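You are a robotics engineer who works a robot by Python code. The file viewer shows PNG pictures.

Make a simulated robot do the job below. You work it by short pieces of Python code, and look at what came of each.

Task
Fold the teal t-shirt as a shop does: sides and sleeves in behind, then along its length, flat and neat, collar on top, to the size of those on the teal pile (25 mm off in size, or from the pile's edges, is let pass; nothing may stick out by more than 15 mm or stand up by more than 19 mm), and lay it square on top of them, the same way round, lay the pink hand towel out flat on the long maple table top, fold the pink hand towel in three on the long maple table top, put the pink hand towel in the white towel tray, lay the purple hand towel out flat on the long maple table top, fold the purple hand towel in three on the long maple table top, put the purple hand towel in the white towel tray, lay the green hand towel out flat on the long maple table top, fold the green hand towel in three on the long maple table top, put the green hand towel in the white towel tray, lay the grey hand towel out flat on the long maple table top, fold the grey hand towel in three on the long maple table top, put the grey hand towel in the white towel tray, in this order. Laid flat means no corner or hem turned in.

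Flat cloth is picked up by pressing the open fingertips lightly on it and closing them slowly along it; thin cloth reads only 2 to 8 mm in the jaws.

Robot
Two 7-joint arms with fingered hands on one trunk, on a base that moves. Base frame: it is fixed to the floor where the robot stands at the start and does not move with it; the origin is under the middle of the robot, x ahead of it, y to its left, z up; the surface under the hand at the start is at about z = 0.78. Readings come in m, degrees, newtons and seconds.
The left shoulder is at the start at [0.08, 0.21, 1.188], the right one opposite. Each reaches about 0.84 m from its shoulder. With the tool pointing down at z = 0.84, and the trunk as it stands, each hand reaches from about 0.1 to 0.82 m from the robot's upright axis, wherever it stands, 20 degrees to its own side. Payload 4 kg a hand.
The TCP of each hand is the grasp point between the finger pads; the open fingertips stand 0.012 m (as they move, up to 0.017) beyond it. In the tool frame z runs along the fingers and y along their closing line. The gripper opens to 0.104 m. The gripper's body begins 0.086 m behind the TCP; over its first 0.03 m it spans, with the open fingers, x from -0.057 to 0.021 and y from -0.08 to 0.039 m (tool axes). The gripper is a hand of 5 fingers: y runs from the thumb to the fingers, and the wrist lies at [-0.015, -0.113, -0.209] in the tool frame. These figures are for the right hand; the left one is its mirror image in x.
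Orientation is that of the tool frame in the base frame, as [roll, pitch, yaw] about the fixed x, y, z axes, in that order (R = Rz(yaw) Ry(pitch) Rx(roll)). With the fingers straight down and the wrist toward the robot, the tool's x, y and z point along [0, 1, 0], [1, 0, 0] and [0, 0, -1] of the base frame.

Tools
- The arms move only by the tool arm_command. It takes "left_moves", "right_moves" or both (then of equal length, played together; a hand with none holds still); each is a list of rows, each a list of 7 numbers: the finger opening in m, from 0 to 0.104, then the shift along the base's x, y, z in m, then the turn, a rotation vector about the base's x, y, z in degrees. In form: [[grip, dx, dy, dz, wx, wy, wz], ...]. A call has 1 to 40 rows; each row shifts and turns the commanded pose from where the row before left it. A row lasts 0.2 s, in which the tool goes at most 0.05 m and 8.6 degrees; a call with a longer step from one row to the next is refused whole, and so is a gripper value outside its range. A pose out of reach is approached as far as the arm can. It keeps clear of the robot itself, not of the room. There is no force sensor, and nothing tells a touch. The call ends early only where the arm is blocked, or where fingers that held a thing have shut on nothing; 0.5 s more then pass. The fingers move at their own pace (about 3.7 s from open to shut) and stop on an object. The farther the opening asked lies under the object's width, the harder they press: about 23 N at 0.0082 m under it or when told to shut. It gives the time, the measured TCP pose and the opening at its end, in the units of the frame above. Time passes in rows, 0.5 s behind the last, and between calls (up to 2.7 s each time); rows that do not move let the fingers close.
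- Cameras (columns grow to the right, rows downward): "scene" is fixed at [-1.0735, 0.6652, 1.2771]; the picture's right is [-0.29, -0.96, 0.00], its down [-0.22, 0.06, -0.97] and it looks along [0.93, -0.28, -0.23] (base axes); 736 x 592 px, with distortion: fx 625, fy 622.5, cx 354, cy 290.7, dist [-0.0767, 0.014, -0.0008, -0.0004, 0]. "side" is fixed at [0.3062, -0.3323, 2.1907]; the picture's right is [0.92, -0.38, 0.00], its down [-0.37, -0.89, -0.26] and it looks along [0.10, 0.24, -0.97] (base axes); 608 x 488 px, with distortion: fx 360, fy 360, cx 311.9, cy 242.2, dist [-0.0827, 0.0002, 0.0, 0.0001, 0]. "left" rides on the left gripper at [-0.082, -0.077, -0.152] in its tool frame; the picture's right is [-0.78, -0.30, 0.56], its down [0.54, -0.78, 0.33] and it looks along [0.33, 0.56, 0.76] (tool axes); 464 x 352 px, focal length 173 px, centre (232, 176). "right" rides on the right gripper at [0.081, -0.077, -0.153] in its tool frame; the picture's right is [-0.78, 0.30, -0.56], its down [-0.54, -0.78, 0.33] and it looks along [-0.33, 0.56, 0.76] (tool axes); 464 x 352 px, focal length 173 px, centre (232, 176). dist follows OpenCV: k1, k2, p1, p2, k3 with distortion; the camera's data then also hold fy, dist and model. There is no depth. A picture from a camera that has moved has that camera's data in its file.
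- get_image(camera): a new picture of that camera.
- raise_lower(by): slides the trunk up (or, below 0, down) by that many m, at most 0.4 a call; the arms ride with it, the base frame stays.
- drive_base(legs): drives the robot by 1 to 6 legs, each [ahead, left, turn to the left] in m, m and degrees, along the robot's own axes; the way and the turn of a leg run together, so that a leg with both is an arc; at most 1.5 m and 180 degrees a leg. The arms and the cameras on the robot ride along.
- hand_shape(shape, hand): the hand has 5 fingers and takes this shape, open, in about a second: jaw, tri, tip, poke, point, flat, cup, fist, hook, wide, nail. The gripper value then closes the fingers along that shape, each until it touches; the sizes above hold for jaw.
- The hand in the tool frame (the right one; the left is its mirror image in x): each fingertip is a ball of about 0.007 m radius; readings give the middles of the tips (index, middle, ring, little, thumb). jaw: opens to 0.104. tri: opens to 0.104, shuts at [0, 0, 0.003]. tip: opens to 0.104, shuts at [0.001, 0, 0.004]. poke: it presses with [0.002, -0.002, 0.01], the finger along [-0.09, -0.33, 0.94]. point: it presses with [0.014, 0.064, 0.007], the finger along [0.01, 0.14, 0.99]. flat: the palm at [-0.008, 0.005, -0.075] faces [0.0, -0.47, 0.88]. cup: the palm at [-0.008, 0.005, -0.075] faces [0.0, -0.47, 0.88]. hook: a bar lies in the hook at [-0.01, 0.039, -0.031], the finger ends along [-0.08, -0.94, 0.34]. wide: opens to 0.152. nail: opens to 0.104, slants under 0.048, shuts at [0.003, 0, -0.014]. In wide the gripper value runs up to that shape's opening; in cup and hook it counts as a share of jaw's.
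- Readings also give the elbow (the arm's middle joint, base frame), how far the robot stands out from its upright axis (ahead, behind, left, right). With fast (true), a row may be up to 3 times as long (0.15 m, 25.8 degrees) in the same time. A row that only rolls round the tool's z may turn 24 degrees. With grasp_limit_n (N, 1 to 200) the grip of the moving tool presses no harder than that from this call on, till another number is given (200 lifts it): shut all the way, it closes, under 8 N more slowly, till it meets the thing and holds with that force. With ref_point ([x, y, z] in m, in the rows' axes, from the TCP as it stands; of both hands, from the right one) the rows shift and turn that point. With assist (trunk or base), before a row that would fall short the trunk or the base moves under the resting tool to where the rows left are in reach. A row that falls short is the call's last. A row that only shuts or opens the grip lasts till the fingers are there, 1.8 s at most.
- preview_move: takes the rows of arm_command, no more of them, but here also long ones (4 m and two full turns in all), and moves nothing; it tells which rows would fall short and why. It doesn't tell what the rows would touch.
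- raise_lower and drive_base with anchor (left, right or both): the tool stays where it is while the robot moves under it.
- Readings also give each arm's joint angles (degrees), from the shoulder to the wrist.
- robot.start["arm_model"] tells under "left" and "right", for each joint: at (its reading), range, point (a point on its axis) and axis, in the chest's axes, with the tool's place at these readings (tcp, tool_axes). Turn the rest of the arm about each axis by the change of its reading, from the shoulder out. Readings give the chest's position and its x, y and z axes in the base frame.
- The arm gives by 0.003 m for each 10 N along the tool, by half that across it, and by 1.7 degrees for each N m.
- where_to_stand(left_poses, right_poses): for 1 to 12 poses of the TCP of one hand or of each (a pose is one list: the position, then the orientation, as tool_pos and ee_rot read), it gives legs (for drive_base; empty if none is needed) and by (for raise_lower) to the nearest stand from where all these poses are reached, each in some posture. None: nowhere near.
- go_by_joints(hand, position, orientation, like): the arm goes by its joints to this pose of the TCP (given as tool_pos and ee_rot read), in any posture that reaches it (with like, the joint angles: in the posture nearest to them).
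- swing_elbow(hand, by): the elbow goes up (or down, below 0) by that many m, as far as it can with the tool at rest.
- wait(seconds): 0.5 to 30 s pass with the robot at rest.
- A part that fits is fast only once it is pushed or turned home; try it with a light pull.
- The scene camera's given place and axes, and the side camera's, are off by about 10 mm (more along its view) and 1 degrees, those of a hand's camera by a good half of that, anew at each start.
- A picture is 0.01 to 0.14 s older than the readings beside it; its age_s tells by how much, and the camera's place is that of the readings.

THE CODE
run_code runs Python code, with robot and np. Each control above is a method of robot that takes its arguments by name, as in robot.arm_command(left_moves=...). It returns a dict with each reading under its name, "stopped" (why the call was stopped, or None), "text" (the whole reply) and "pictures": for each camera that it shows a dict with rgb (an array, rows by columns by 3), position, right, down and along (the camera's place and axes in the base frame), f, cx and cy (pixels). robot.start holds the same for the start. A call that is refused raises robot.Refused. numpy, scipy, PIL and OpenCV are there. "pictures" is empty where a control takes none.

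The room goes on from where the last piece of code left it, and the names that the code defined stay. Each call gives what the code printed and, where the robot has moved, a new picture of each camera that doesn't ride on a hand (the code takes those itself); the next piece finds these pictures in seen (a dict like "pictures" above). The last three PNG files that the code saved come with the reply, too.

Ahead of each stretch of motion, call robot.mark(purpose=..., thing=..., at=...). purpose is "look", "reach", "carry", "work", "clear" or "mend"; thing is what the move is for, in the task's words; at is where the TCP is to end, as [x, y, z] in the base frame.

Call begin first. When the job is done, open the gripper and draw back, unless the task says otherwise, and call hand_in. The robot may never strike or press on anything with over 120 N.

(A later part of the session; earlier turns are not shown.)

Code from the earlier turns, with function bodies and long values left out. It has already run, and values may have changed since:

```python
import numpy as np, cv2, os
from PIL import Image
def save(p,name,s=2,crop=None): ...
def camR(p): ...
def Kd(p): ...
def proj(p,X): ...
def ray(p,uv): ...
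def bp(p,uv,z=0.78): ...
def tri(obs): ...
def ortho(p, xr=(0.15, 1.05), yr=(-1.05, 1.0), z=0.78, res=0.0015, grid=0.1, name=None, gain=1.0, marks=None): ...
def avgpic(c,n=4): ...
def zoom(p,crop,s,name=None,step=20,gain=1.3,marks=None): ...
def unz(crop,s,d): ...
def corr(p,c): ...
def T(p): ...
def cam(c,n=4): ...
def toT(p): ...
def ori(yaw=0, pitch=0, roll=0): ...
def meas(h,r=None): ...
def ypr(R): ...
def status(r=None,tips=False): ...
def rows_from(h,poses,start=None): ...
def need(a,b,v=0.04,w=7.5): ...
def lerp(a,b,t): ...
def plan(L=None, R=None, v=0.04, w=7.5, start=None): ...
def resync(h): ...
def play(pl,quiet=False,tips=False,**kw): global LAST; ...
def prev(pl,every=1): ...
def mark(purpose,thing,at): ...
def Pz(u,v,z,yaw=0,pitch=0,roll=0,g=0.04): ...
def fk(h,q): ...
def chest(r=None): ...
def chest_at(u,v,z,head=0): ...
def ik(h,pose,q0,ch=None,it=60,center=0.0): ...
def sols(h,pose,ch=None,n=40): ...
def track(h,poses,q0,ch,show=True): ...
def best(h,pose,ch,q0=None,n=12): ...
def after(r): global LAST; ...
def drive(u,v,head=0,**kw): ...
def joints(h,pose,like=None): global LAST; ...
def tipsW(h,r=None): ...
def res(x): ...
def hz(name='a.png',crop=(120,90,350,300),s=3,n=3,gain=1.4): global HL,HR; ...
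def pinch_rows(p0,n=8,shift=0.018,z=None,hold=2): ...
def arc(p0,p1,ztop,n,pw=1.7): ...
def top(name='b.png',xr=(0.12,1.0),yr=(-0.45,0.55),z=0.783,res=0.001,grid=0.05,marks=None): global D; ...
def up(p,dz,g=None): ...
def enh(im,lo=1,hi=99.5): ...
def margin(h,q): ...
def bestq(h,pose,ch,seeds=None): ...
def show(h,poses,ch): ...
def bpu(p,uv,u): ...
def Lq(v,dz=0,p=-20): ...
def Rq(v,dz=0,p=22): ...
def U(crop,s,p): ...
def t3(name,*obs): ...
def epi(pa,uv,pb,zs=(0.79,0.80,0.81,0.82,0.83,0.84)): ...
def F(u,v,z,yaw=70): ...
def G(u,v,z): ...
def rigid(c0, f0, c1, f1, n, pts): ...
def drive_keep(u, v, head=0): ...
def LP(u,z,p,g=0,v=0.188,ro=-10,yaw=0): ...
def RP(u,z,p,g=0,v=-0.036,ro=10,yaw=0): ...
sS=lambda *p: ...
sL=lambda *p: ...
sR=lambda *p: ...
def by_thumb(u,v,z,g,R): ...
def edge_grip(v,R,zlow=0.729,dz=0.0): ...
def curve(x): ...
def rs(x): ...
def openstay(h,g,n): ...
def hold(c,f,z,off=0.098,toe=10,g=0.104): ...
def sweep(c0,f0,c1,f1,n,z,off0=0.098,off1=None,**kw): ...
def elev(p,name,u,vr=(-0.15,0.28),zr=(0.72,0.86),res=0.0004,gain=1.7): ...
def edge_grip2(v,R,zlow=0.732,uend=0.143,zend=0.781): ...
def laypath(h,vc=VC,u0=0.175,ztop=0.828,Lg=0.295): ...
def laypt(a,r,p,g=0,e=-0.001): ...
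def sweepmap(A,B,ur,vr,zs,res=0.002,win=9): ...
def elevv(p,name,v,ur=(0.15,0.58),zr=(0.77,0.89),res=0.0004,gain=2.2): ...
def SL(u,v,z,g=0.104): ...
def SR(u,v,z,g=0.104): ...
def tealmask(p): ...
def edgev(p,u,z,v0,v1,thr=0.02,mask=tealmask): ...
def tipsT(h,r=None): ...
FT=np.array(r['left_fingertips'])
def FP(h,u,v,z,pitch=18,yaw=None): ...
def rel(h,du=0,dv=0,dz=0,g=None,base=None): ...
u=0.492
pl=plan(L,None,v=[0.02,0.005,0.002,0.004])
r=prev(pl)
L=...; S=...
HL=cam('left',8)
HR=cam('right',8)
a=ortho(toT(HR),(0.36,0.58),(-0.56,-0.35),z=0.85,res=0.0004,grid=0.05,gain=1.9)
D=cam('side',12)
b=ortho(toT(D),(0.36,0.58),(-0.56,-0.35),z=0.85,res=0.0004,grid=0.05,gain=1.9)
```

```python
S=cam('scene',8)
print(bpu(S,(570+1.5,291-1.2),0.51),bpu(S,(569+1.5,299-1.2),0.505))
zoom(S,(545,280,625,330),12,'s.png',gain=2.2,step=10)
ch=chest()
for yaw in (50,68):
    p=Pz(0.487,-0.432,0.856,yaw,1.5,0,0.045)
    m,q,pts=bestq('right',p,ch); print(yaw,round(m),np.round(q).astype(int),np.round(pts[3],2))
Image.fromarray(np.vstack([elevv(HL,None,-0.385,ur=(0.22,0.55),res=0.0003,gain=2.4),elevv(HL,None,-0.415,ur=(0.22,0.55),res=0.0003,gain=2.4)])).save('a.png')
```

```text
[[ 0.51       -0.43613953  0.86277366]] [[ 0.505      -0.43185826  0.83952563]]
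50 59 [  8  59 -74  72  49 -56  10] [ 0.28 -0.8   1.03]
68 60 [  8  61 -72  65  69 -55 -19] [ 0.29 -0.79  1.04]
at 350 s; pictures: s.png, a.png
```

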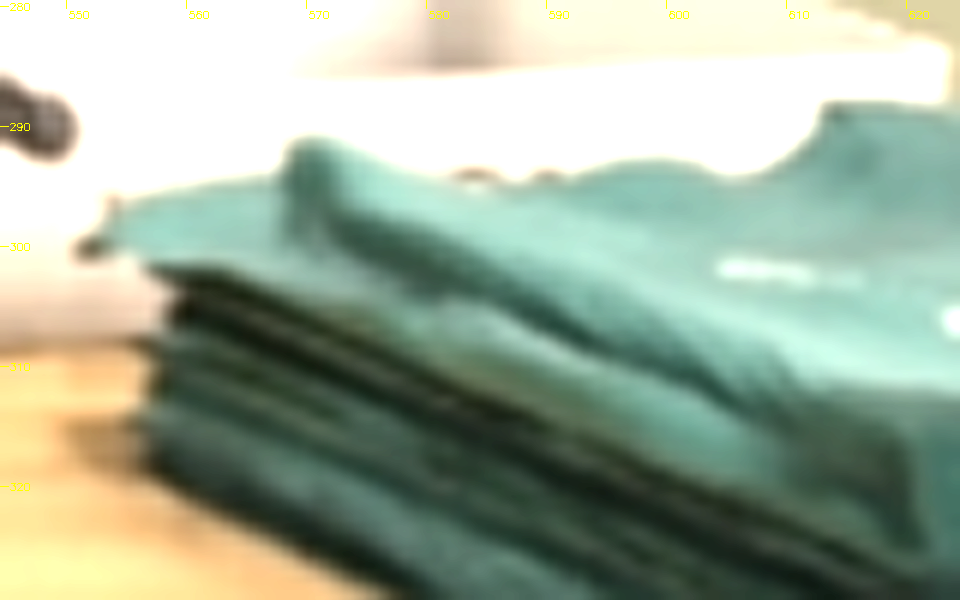

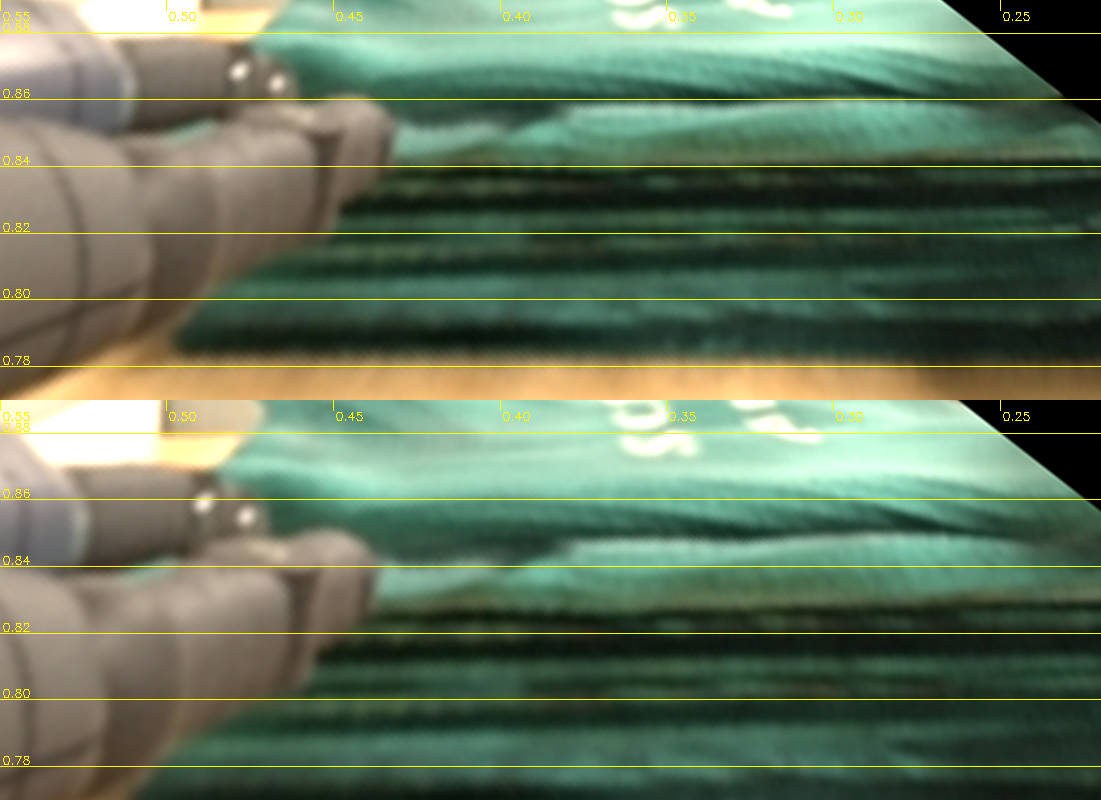

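```python
p0=Pz(0.482,-0.432,0.855,68,1.5,0,0.044)
R=[Pz(0.43,-0.58,0.92,30,1.5,0,0.07),up(p0,0.035),p0]
pr=pinch_rows(p0,n=8,shift=0.008,hold=2)
lift=[(pr[-1][0]+[0,-0.002,0.02],p0[1],0),(pr[-1][0]+[-0.002,-0.012,0.052],p0[1],0)]
r=prev(plan(None,R+pr+lift,v=[0.035,0.035,0.01]+[0.04]*10+[0.008,0.012]))
if 'every row' in r['text']:
    mark('mend','teal t-shirt',p0[0])
    play(plan(None,R,v=[0.035,0.035,0.01]),tips=True)
    HR=cam('right',4); zoom(HR,(130,110,330,290),4.5,'r.png',gain=1.8)
    S=cam('scene',4); zoom(S,(520,250,680,350),7,'s.png',gain=1.8)
```

```text
31 rows, every 1 : every row is in reach
right fingertips at the last pose, as now bent (base frame): [[0.474, -0.411, 0.906], [0.489, -0.419, 0.905], [0.506, -0.424, 0.909], [0.518, -0.434, 0.928], [0.429, -0.52, 0.905]]
left pos [ 0.4617 -0.2437  0.8288] err mm [ 0.3  0.1 -0.9] ypr [-90.   18.4  -0.2] w 0.0 q [52, 68, -91, 42, 130, -86, -108] elb [ 0.19 -0.09  1.08]
   tips [[-0.0126, 0.0963, -0.025], [0.0097, 0.106, -0.0193], [0.0322, 0.0976, -0.0241], [0.0541, 0.0732, -0.0332], [-0.0408, 0.0559, -0.0473]] low z [0.876  0.8735 0.8754 0.8762 0.8845]
right pos [ 0.4824 -0.4308  0.8569] err mm [0.4 1.2 1.9] ypr [68.   1.3 -0.3] w 0.043 q [10, 71, -89, 67, 80, -46, -14] elb [ 0.3  -0.81  1.09]
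   tips [[0.0064, 0.0293, 0.004], [-0.0112, 0.0284, 0.0041], [-0.0281, 0.0298, -0.0001], [-0.0418, 0.0323, -0.0124], [-0.0003, -0.029, 0.0026]] low z [0.8465 0.8465 0.8508 0.8632 0.8466]
t 353.5 base [-0.0802, -0.524, -3.5] chest z 1.1903 stopped None
at 353 s; pictures: scene, side, r.png, s.png
```

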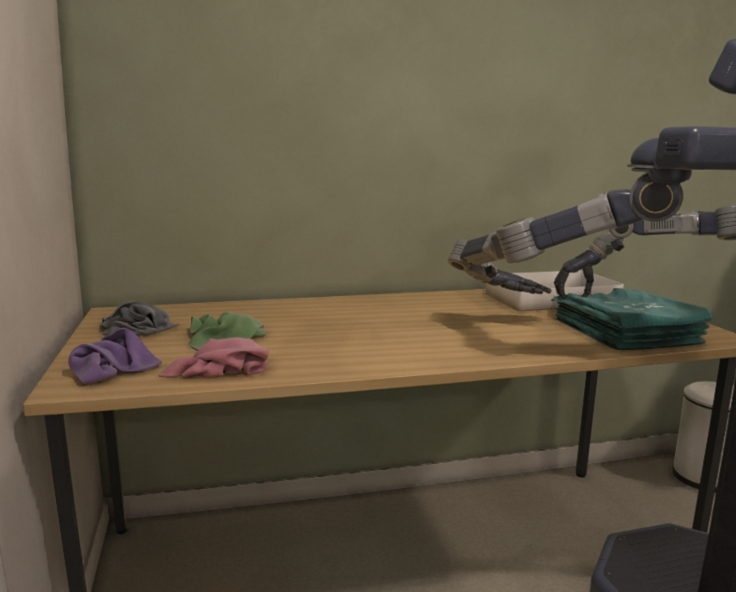

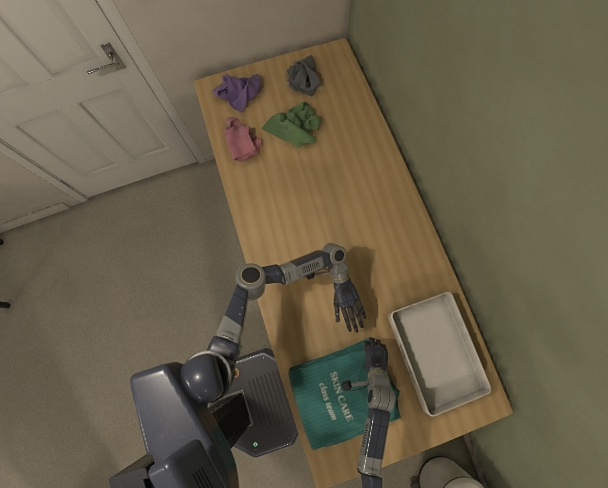

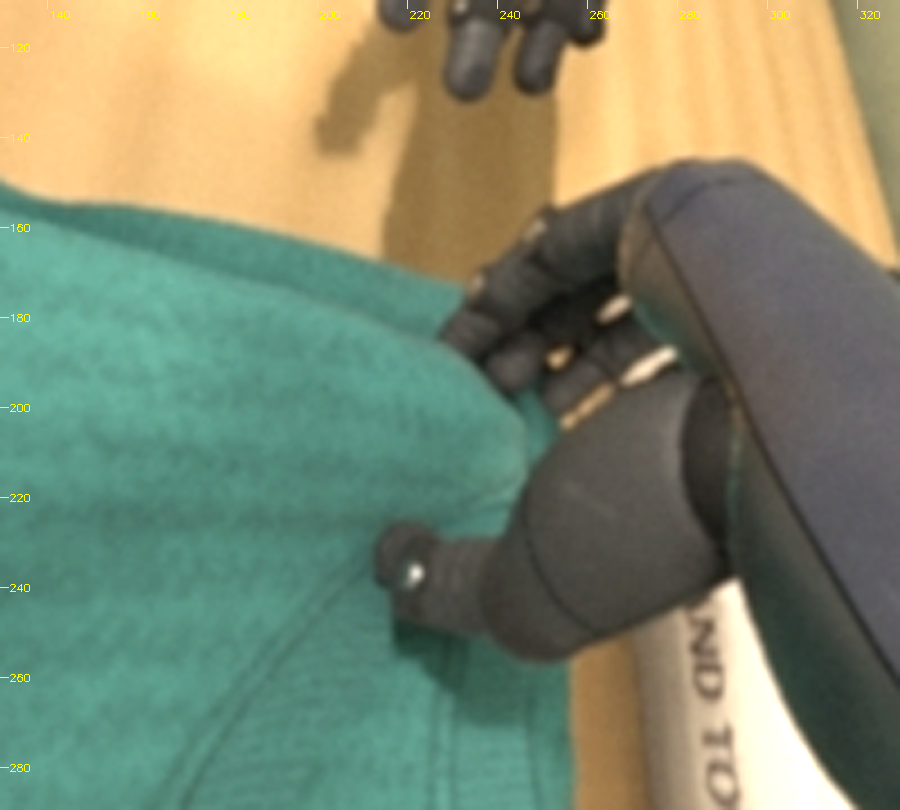

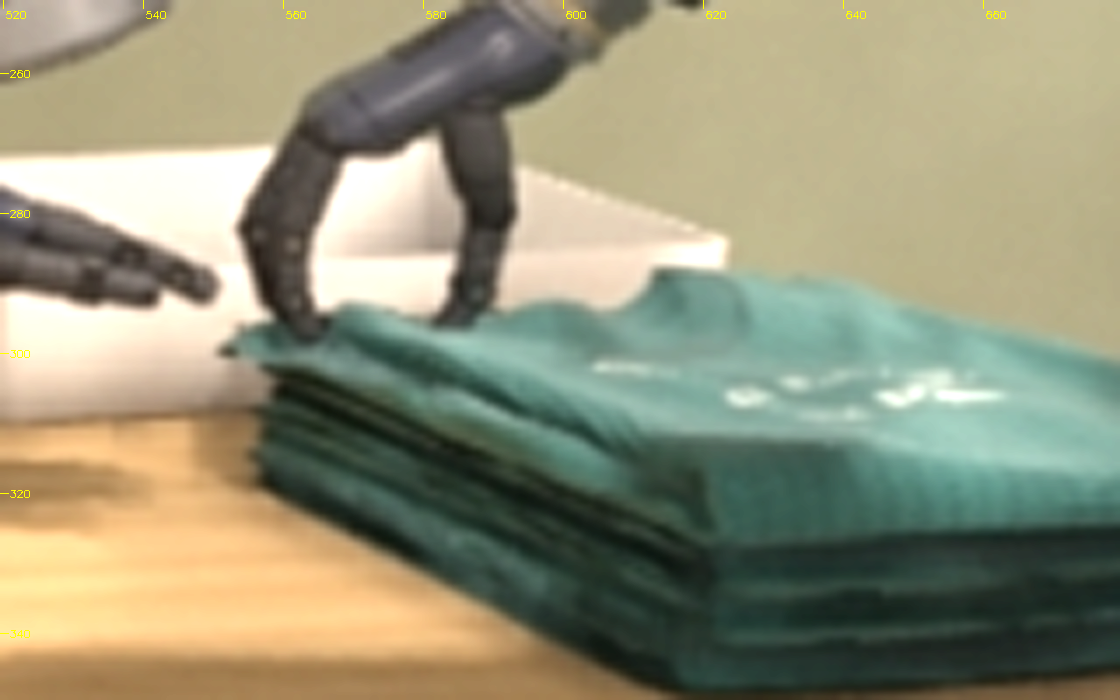

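```python
p1=up(p0,0.0055)
pr=pinch_rows(p1,n=8,shift=0.002,hold=2)
lift=[(pr[-1][0]+[0,-0.002,0.018],p0[1],0),(pr[-1][0]+[-0.002,-0.010,0.048],p0[1],0)]
play(plan(None,[p1]+pr+lift,v=[0.04]*11+[0.008,0.012]),tips=True)
HR=cam('right',4); zoom(HR,(110,110,330,300),4.5,'r.png',gain=1.8)
HL=cam('left',4); zoom(HL,(150,30,300,170),6,'h.png',gain=2.0)
S=cam('scene',4); zoom(S,(520,250,680,350),7,'s.png',gain=1.8)
```

```text
left pos [ 0.462  -0.2438  0.8283] err mm [ 0.6  0.  -1.4] ypr [-90.   18.5  -0.2] w 0.0 q [52, 68, -91, 42, 130, -86, -108] elb [ 0.19 -0.09  1.08]
   tips [[-0.0126, 0.0963, -0.025], [0.0097, 0.106, -0.0193], [0.0322, 0.0976, -0.0241], [0.0552, 0.0744, -0.0322], [-0.0408, 0.0559, -0.0473]] low z [0.8756 0.8732 0.875  0.8753 0.884 ]
right pos [ 0.4813 -0.4397  0.9085] err mm [0.6 0.5 0. ] ypr [68.   1.5 -0.2] w 0.0049 q [13, 76, -87, 72, 83, -51, -12] elb [ 0.31 -0.82  1.12]
   tips [[0.0091, 0.0112, 0.005], [-0.0121, 0.0091, 0.0031], [-0.0266, 0.0044, 0.0016], [-0.0429, 0.0065, -0.0117], [0.0038, -0.0046, 0.0013]] low z [0.8968 0.8987 0.9001 0.9135 0.9001]
t 357.6 base [-0.0802, -0.524, -3.5] chest z 1.1897 stopped None
at 358 s; pictures: scene, side, r.png, h.png, s.png
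```

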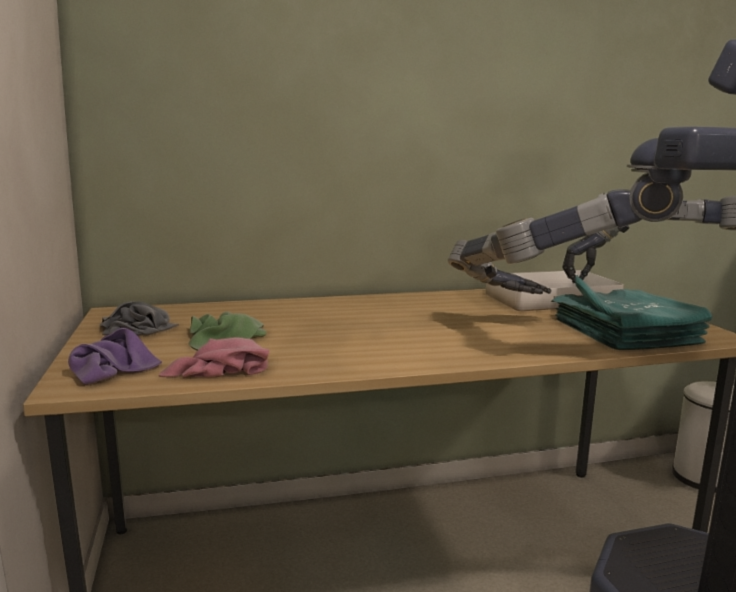

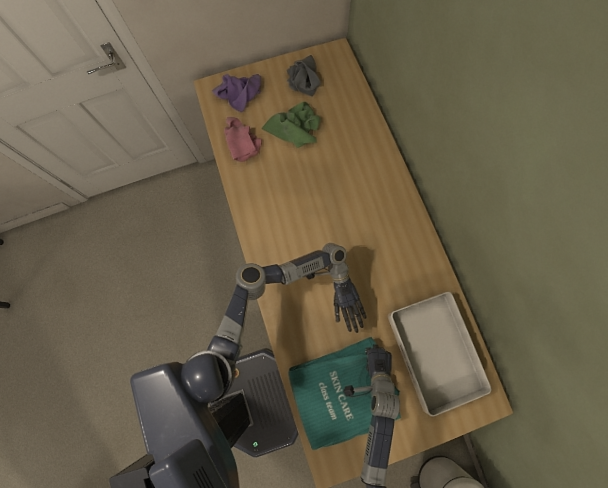

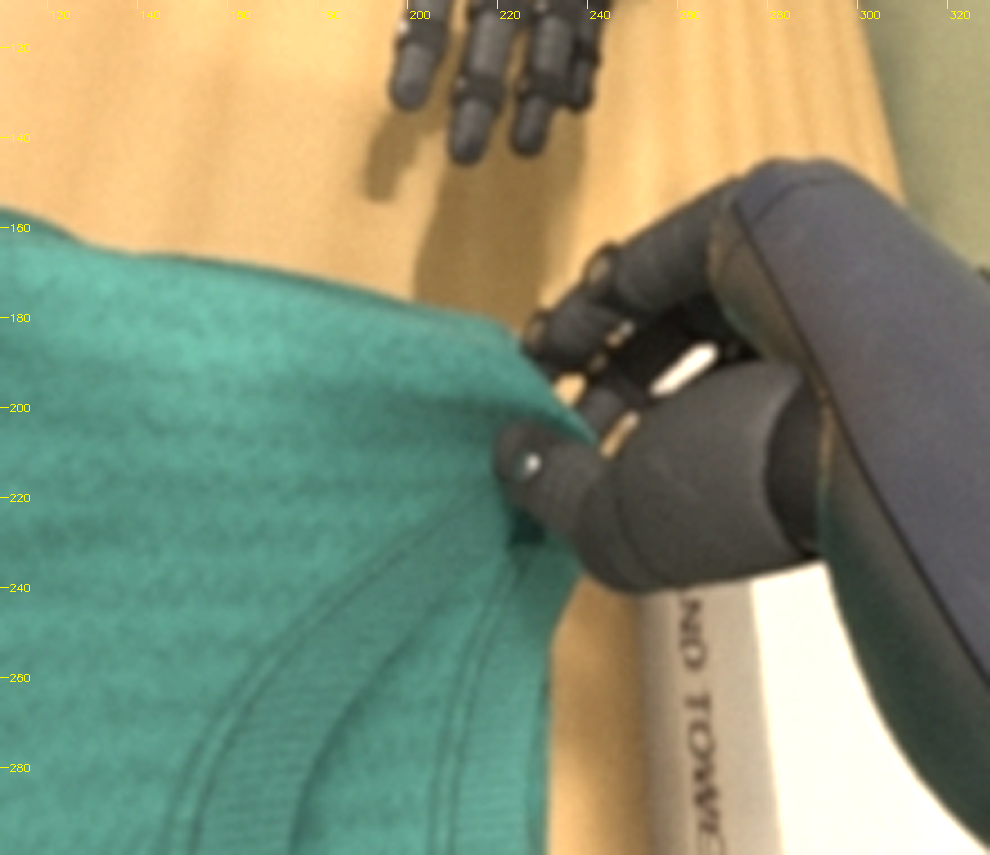

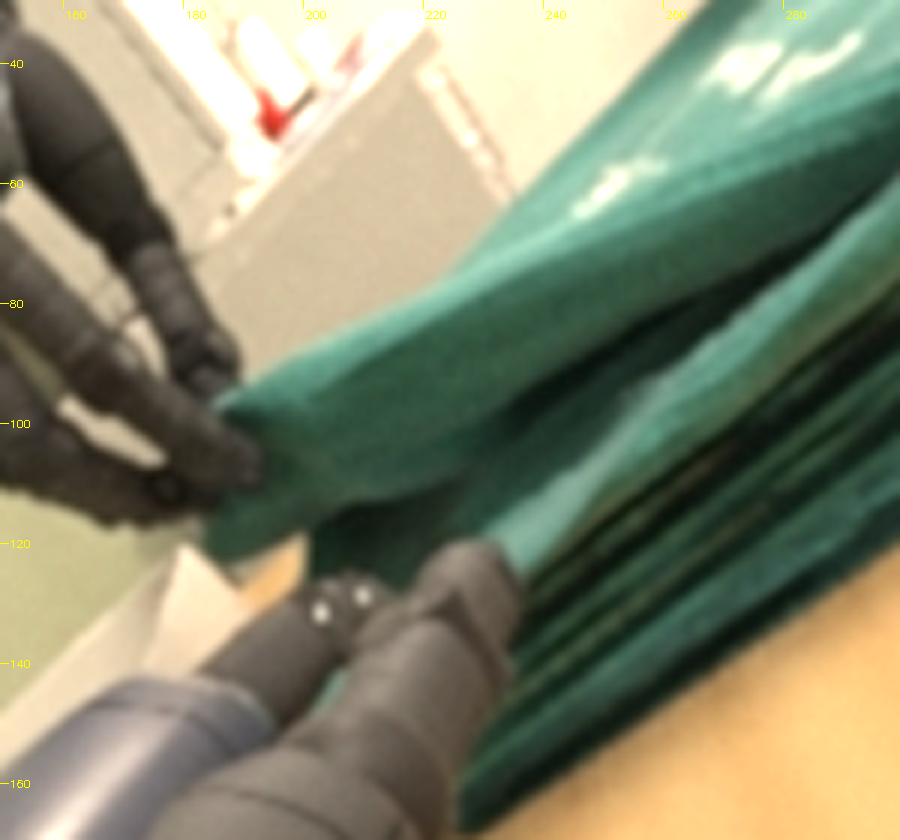

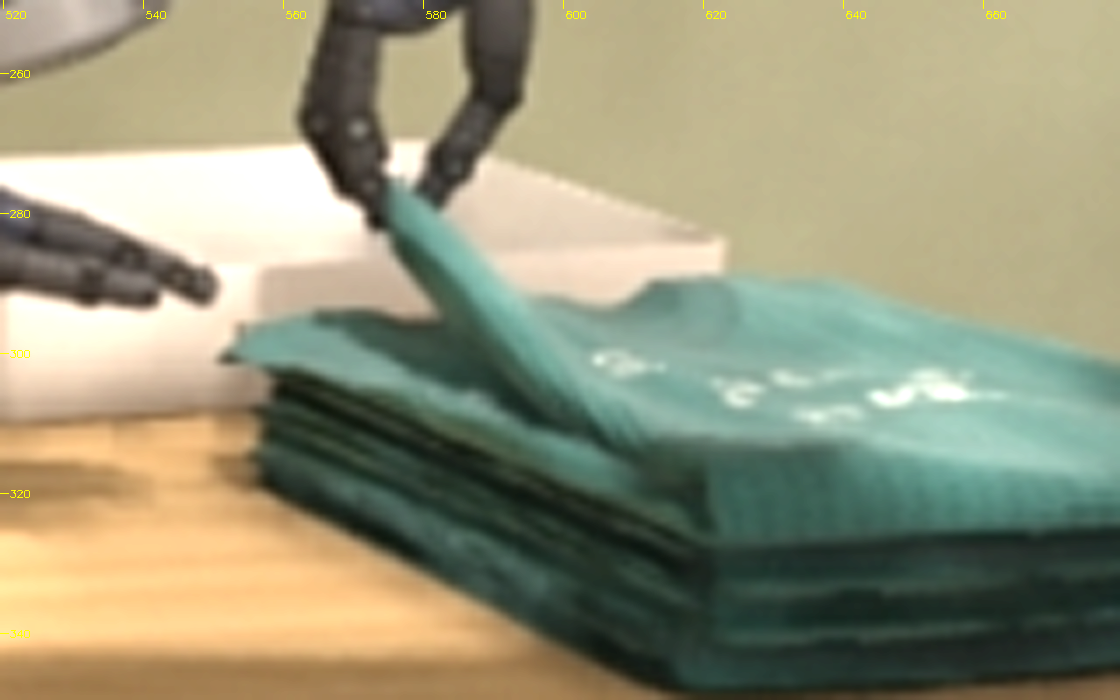

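```python
u=0.487
L=[FP('left',u,-0.392,0.864),FP('left',u,-0.400,0.845),FP('left',u,-0.402,0.845),FP('left',u-0.002,-0.454,0.845)]
pl=plan(L,None,v=[0.02,0.005,0.002,0.005])
play(pl,tips=True); print(np.round(tipsT('left'),4))
HR=cam('right',4); zoom(HR,(110,110,330,300),4.5,'r.png',gain=1.8)
HL=cam('left',4); zoom(HL,(150,30,330,200),5,'h.png',gain=2.0)
S=cam('scene',4); zoom(S,(520,250,680,350),7,'s.png',gain=1.8)
```

```text
left pos [ 0.4746 -0.3589  0.7942] err mm [ 0.2 -0.  -0. ] ypr [-89.9  19.3  -0.1] w 0.0 q [44, 62, -91, 48, 128, -72, -102] elb [ 0.21 -0.12  1.05]
   tips [[-0.0126, 0.0963, -0.025], [0.0107, 0.106, -0.0199], [0.0322, 0.0976, -0.0241], [0.0548, 0.0729, -0.0336], [-0.0408, 0.0559, -0.0473]] low z [0.8426 0.841  0.8421 0.8429 0.8504]
right pos [ 0.4811 -0.4396  0.9084] err mm [ 0.4  0.5 -0.1] ypr [68.   1.5 -0.2] w 0.0049 q [13, 76, -87, 72, 83, -51, -12] elb [ 0.31 -0.82  1.12]
   tips [[0.0091, 0.0112, 0.005], [-0.0121, 0.0091, 0.0031], [-0.0266, 0.0044, 0.0016], [-0.0429, 0.0065, -0.0117], [0.0038, -0.0046, 0.0013]] low z [0.8967 0.8986 0.9    0.9134 0.9   ]
t 362.1 base [-0.0803, -0.524, -3.5] chest z 1.1893 stopped None
[[ 0.4621 -0.4415  0.8496]
 [ 0.4854 -0.4523  0.848 ]
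 [ 0.5069 -0.443   0.8491]
 [ 0.5295 -0.4165  0.8499]
 [ 0.4339 -0.396   0.8574]]
at 362 s; pictures: scene, side, r.png, h.png, s.png
```

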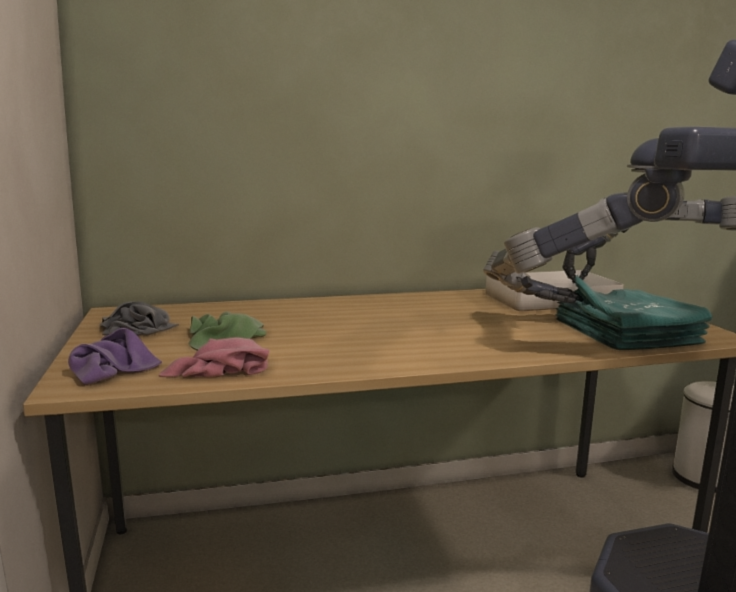

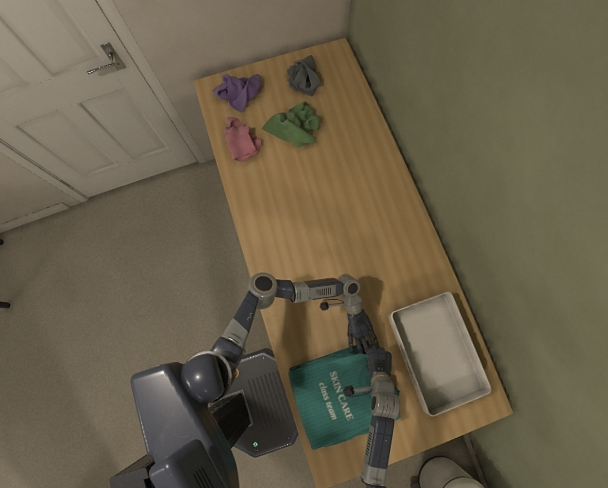

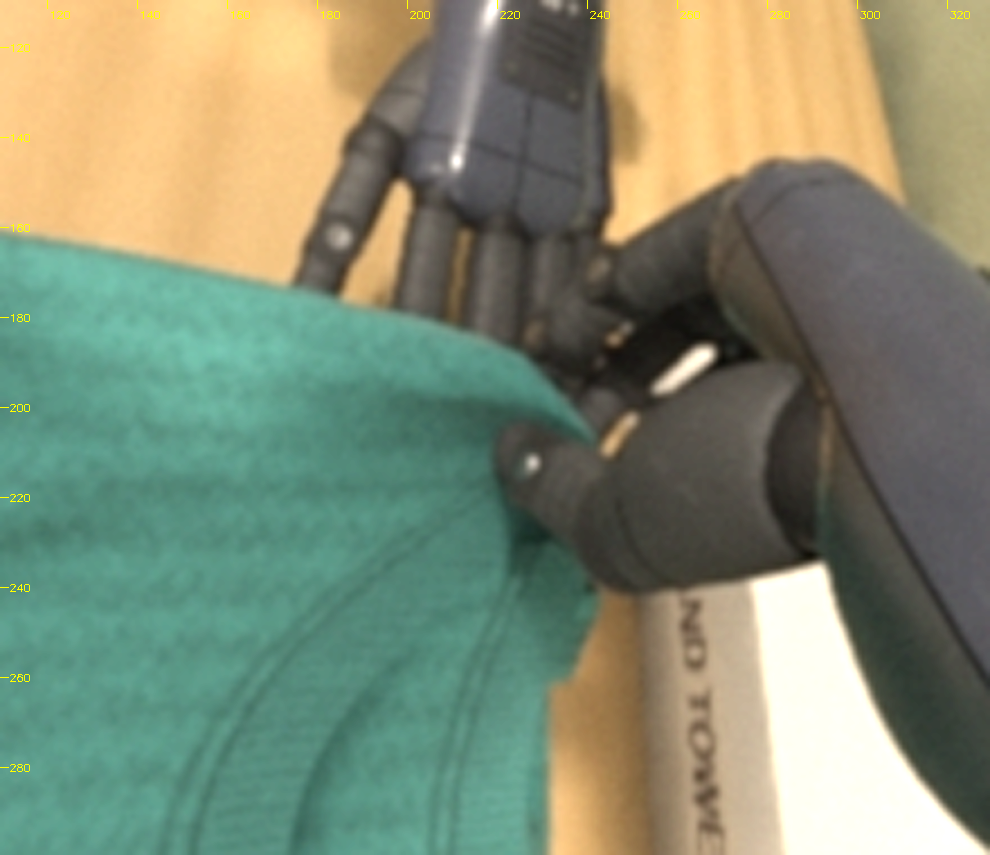

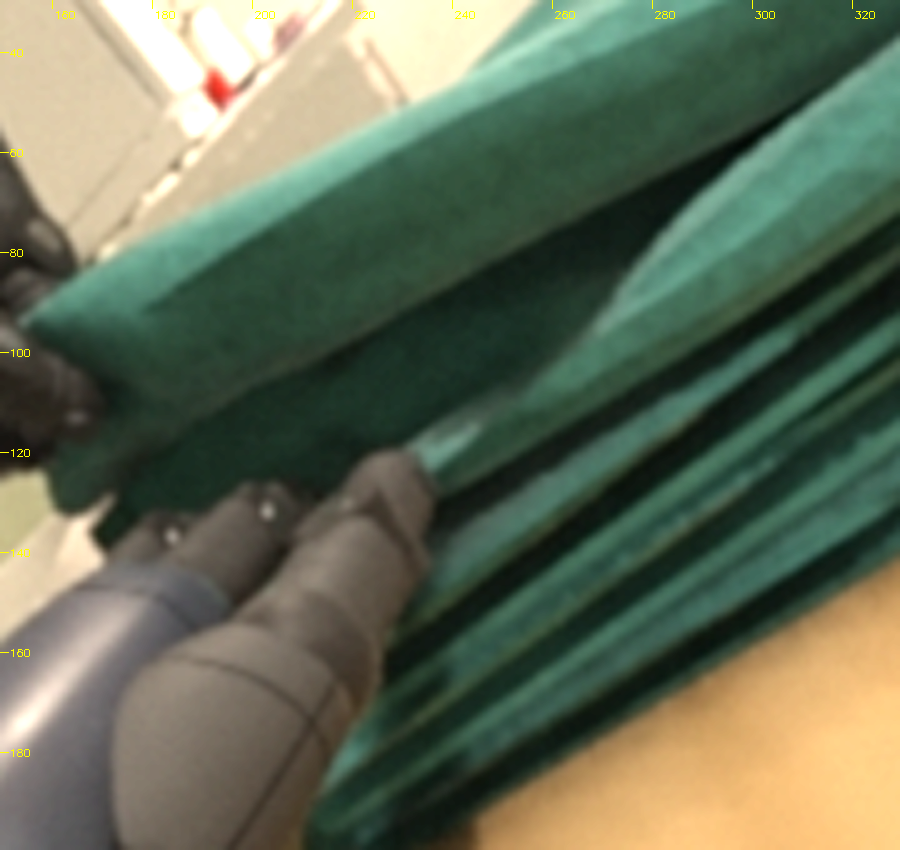

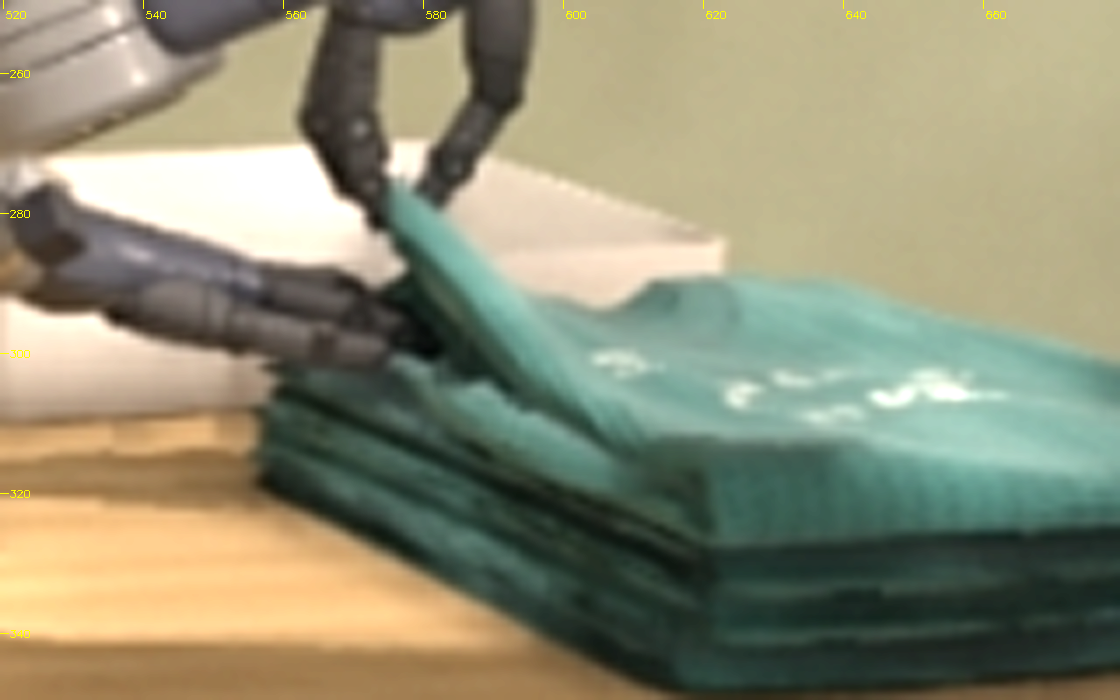

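```python
top('t.png',(0.14,0.64),(-0.76,-0.3),0.845,0.0006)
HL=cam('left',8)
Image.fromarray(np.vstack([elevv(HL,None,-0.405,ur=(0.27,0.58),zr=(0.80,0.92),res=0.0003,gain=3.2),elevv(HL,None,-0.46,ur=(0.27,0.58),zr=(0.80,0.92),res=0.0003,gain=3.2)])).save('a.png')
S=cam('scene',10); zoom(S,(545,275,625,325),12,'s.png',gain=3,step=10);
```

```text
at 362 s; pictures: t.png, a.png, s.png
```

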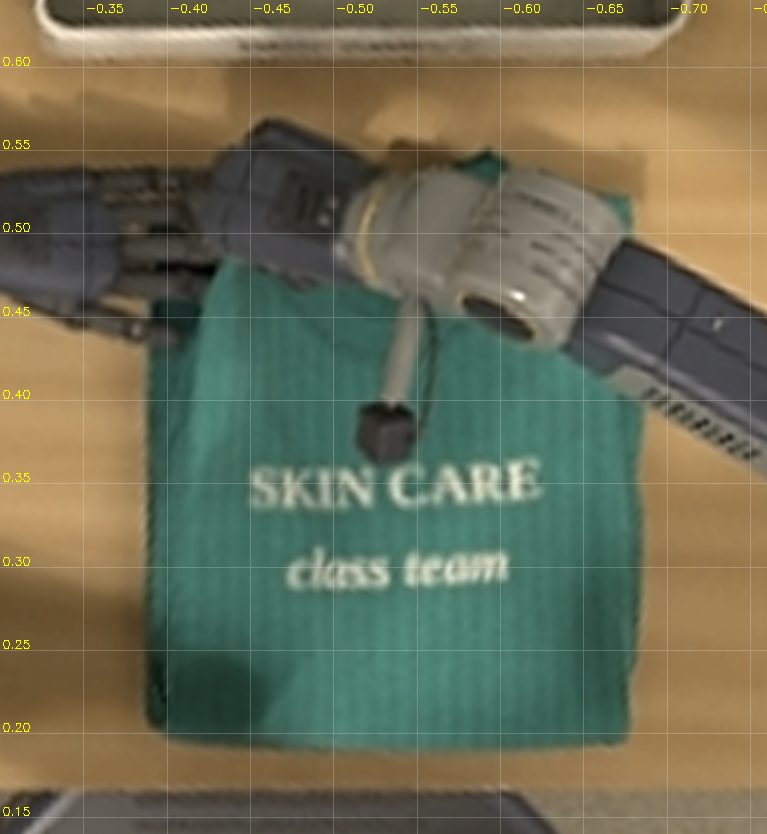

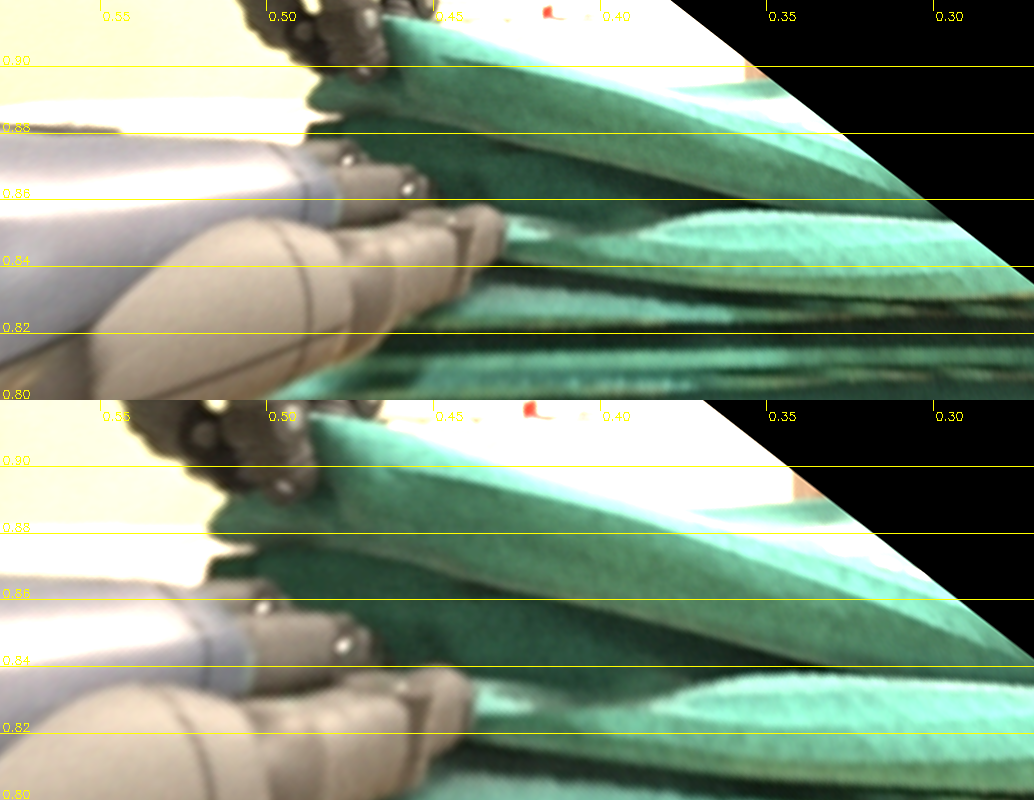

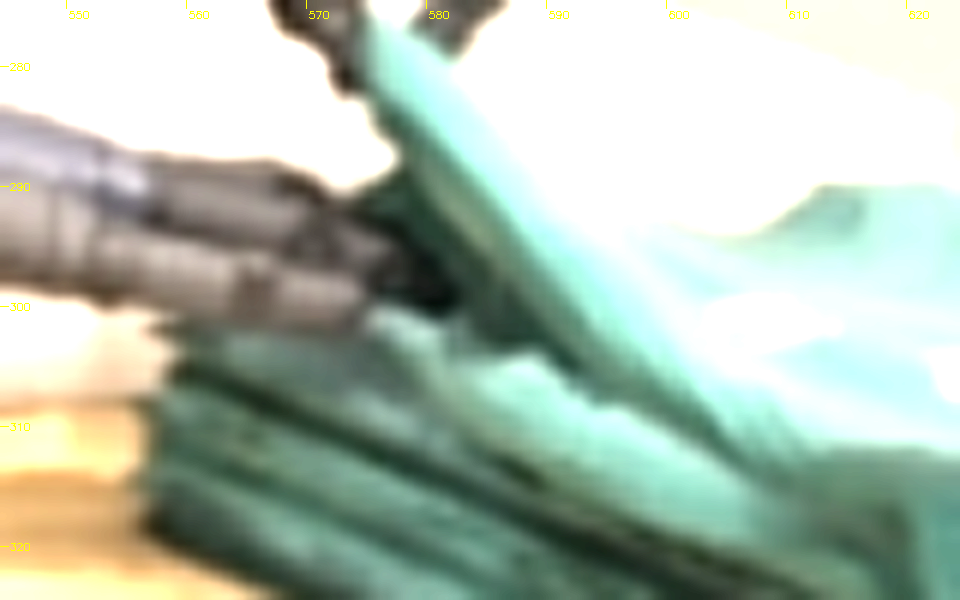

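```python
L=[FP('left',u,-0.398,0.846),FP('left',u,-0.396,0.858),FP('left',u-0.005,-0.358,0.86),FP('left',u-0.008,-0.356,0.835)]
R=[None,None,rel('right',-0.002,-0.012,0.022),None]
play(plan(L,R,v=[0.006,0.006,0.012,0.012]),tips=True); print(np.round(tipsT('left'),4))
HR=cam('right',4); zoom(HR,(110,110,330,300),4.5,'r.png',gain=1.8)
HL=cam('left',6); Image.fromarray(np.vstack([elevv(HL,None,-0.385,ur=(0.25,0.58),zr=(0.80,0.94),res=0.0003,gain=2.6)])).save('a.png')
S=cam('scene',6); zoom(S,(530,260,630,330),11,'s.png',gain=2.2,step=10);
```

```text
left pos [ 0.469  -0.2606  0.7833] err mm [ 0.6  0.2 -0.9] ypr [-90.   18.5  -0.2] w 0.0 q [46, 63, -90, 34, 129, -85, -113] elb [ 0.2  -0.11  1.06]
   tips [[-0.0129, 0.0966, -0.0243], [0.0114, 0.1032, -0.0165], [0.0333, 0.098, -0.0237], [0.0557, 0.0736, -0.033], [-0.0408, 0.0559, -0.0473]] low z [0.83   0.8247 0.8298 0.8308 0.839 ]
right pos [ 0.4796 -0.4517  0.9306] err mm [0.8 0.4 0.1] ypr [68.   1.5 -0.2] w 0.0049 q [15, 78, -85, 75, 84, -54, -11] elb [ 0.31 -0.84  1.13]
   tips [[0.0091, 0.0112, 0.005], [-0.0121, 0.0091, 0.0031], [-0.0266, 0.0044, 0.0016], [-0.0429, 0.0065, -0.0117], [0.0038, -0.0046, 0.0013]] low z [0.9189 0.9208 0.9222 0.9356 0.9222]
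t 366.9 base [-0.0802, -0.524, -3.5] chest z 1.1902 stopped None
[[ 0.4562 -0.3445  0.837 ]
 [ 0.4804 -0.3533  0.8317]
 [ 0.5024 -0.3461  0.8368]
 [ 0.5248 -0.32    0.8378]
 [ 0.4284 -0.2986  0.846 ]]
at 367 s; pictures: scene, side, r.png, a.png, s.png
```

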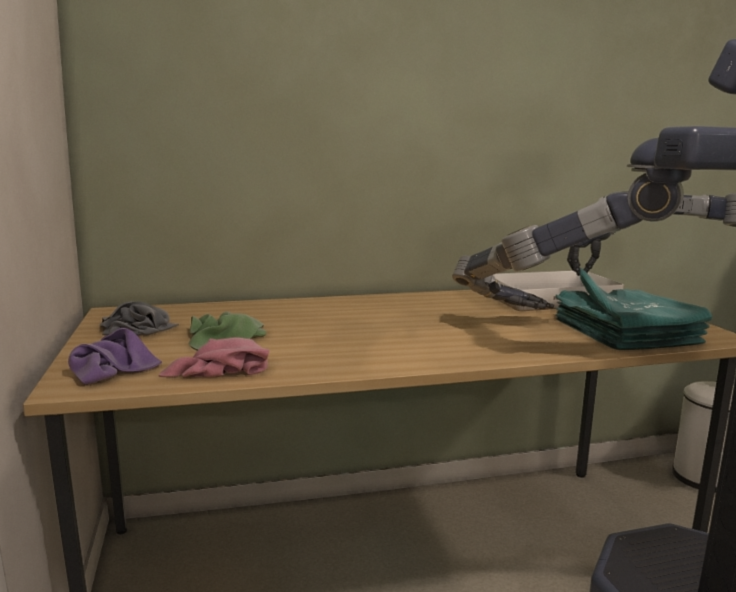

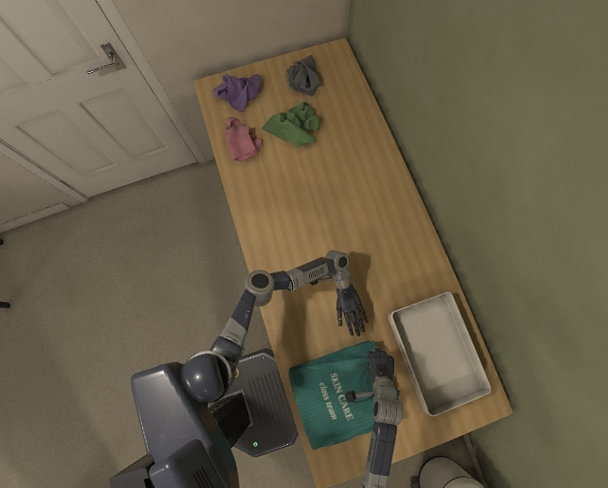

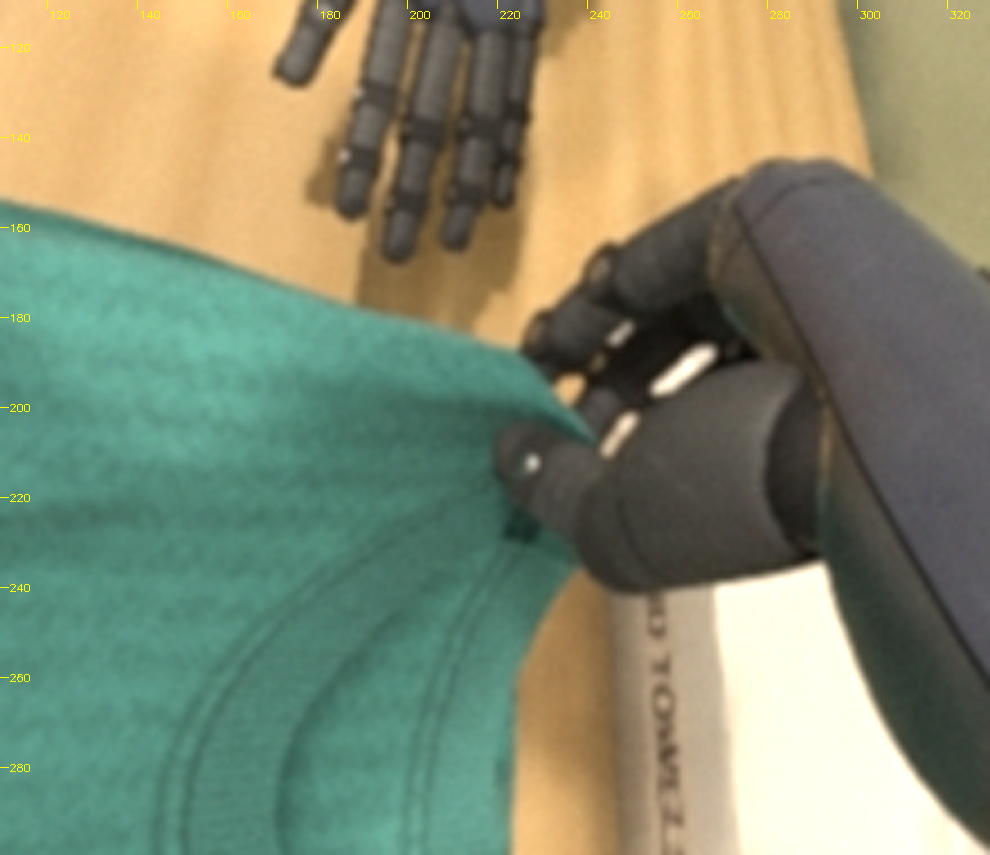

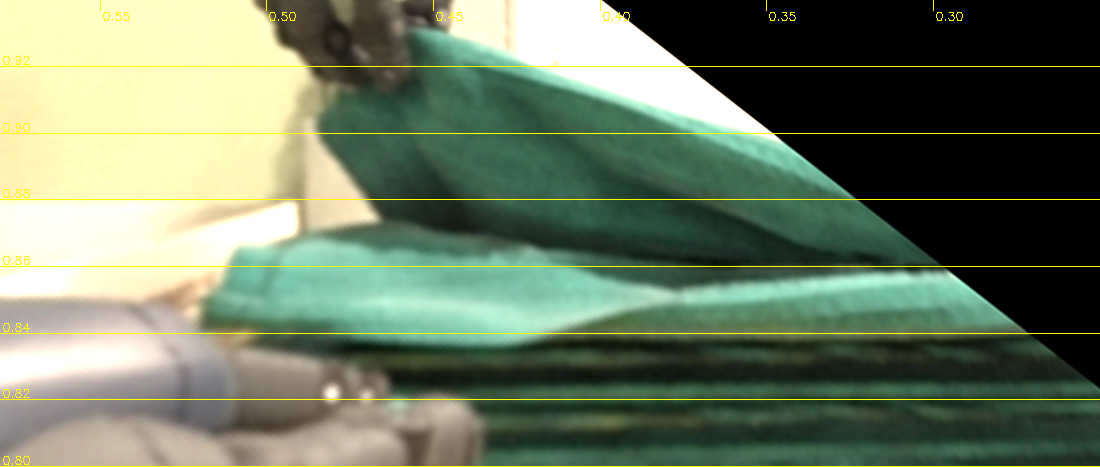

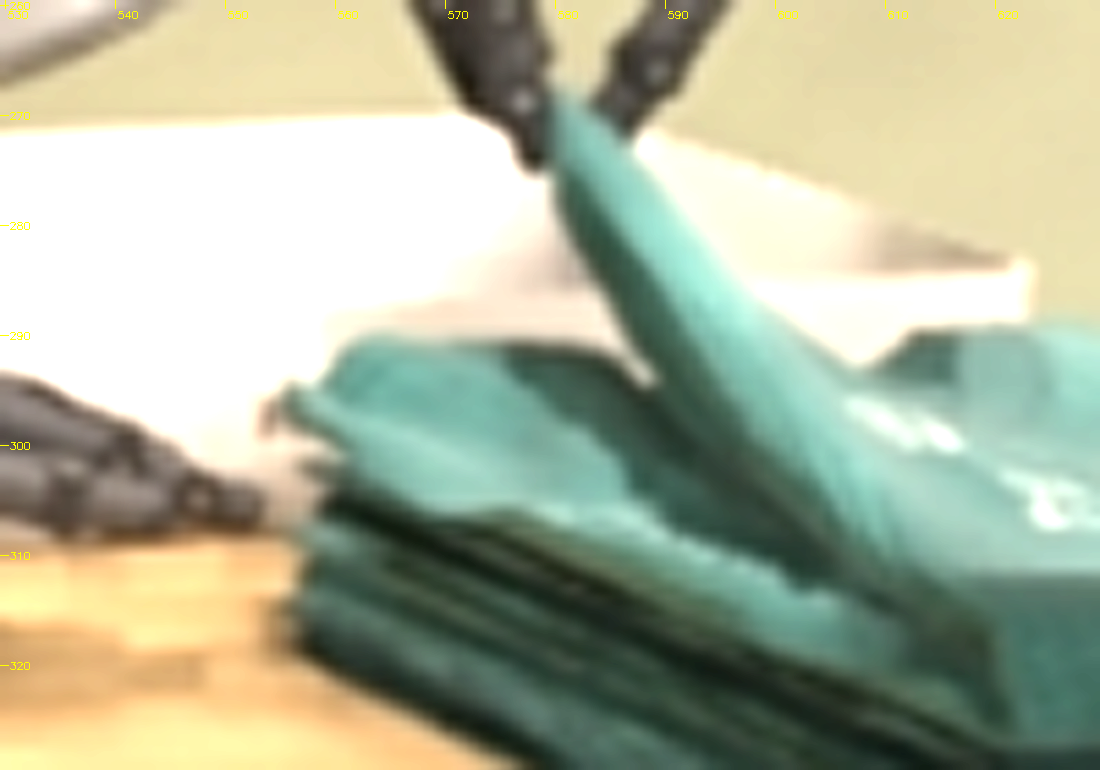

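```python
top('t.png',(0.3,0.6),(-0.56,-0.3),0.84,0.0004,grid=0.02)
zoom(HL,(170,50,310,170),7,'h.png',gain=2.2);
for uv in [(552.5,298),(556,294.5),(562,290),(568,306),(575,306),(585,311)]:
    q=toT(S); r_=ray(q,(uv[0]+1.5,uv[1]-1.2))[0]
    print(uv,[np.round(q['position']+r_*(v-q['position'][1])/r_[1],3).tolist() for v in(-0.38,-0.39,-0.41)])
```

```text
(552.5, 298) [[0.511, -0.38, 0.844], [0.528, -0.39, 0.839], [0.561, -0.41, 0.83]]
(556, 294.5) [[0.494, -0.38, 0.859], [0.51, -0.39, 0.854], [0.543, -0.41, 0.846]]
(562, 290) [[0.464, -0.38, 0.879], [0.48, -0.39, 0.875], [0.512, -0.41, 0.867]]
(568, 306) [[0.426, -0.38, 0.841], [0.442, -0.39, 0.836], [0.473, -0.41, 0.827]]
(575, 306) [[0.391, -0.38, 0.85], [0.406, -0.39, 0.845], [0.437, -0.41, 0.836]]
(585, 311) [[0.342, -0.38, 0.848], [0.356, -0.39, 0.844], [0.386, -0.41, 0.835]]
at 367 s; pictures: t.png, h.png
```

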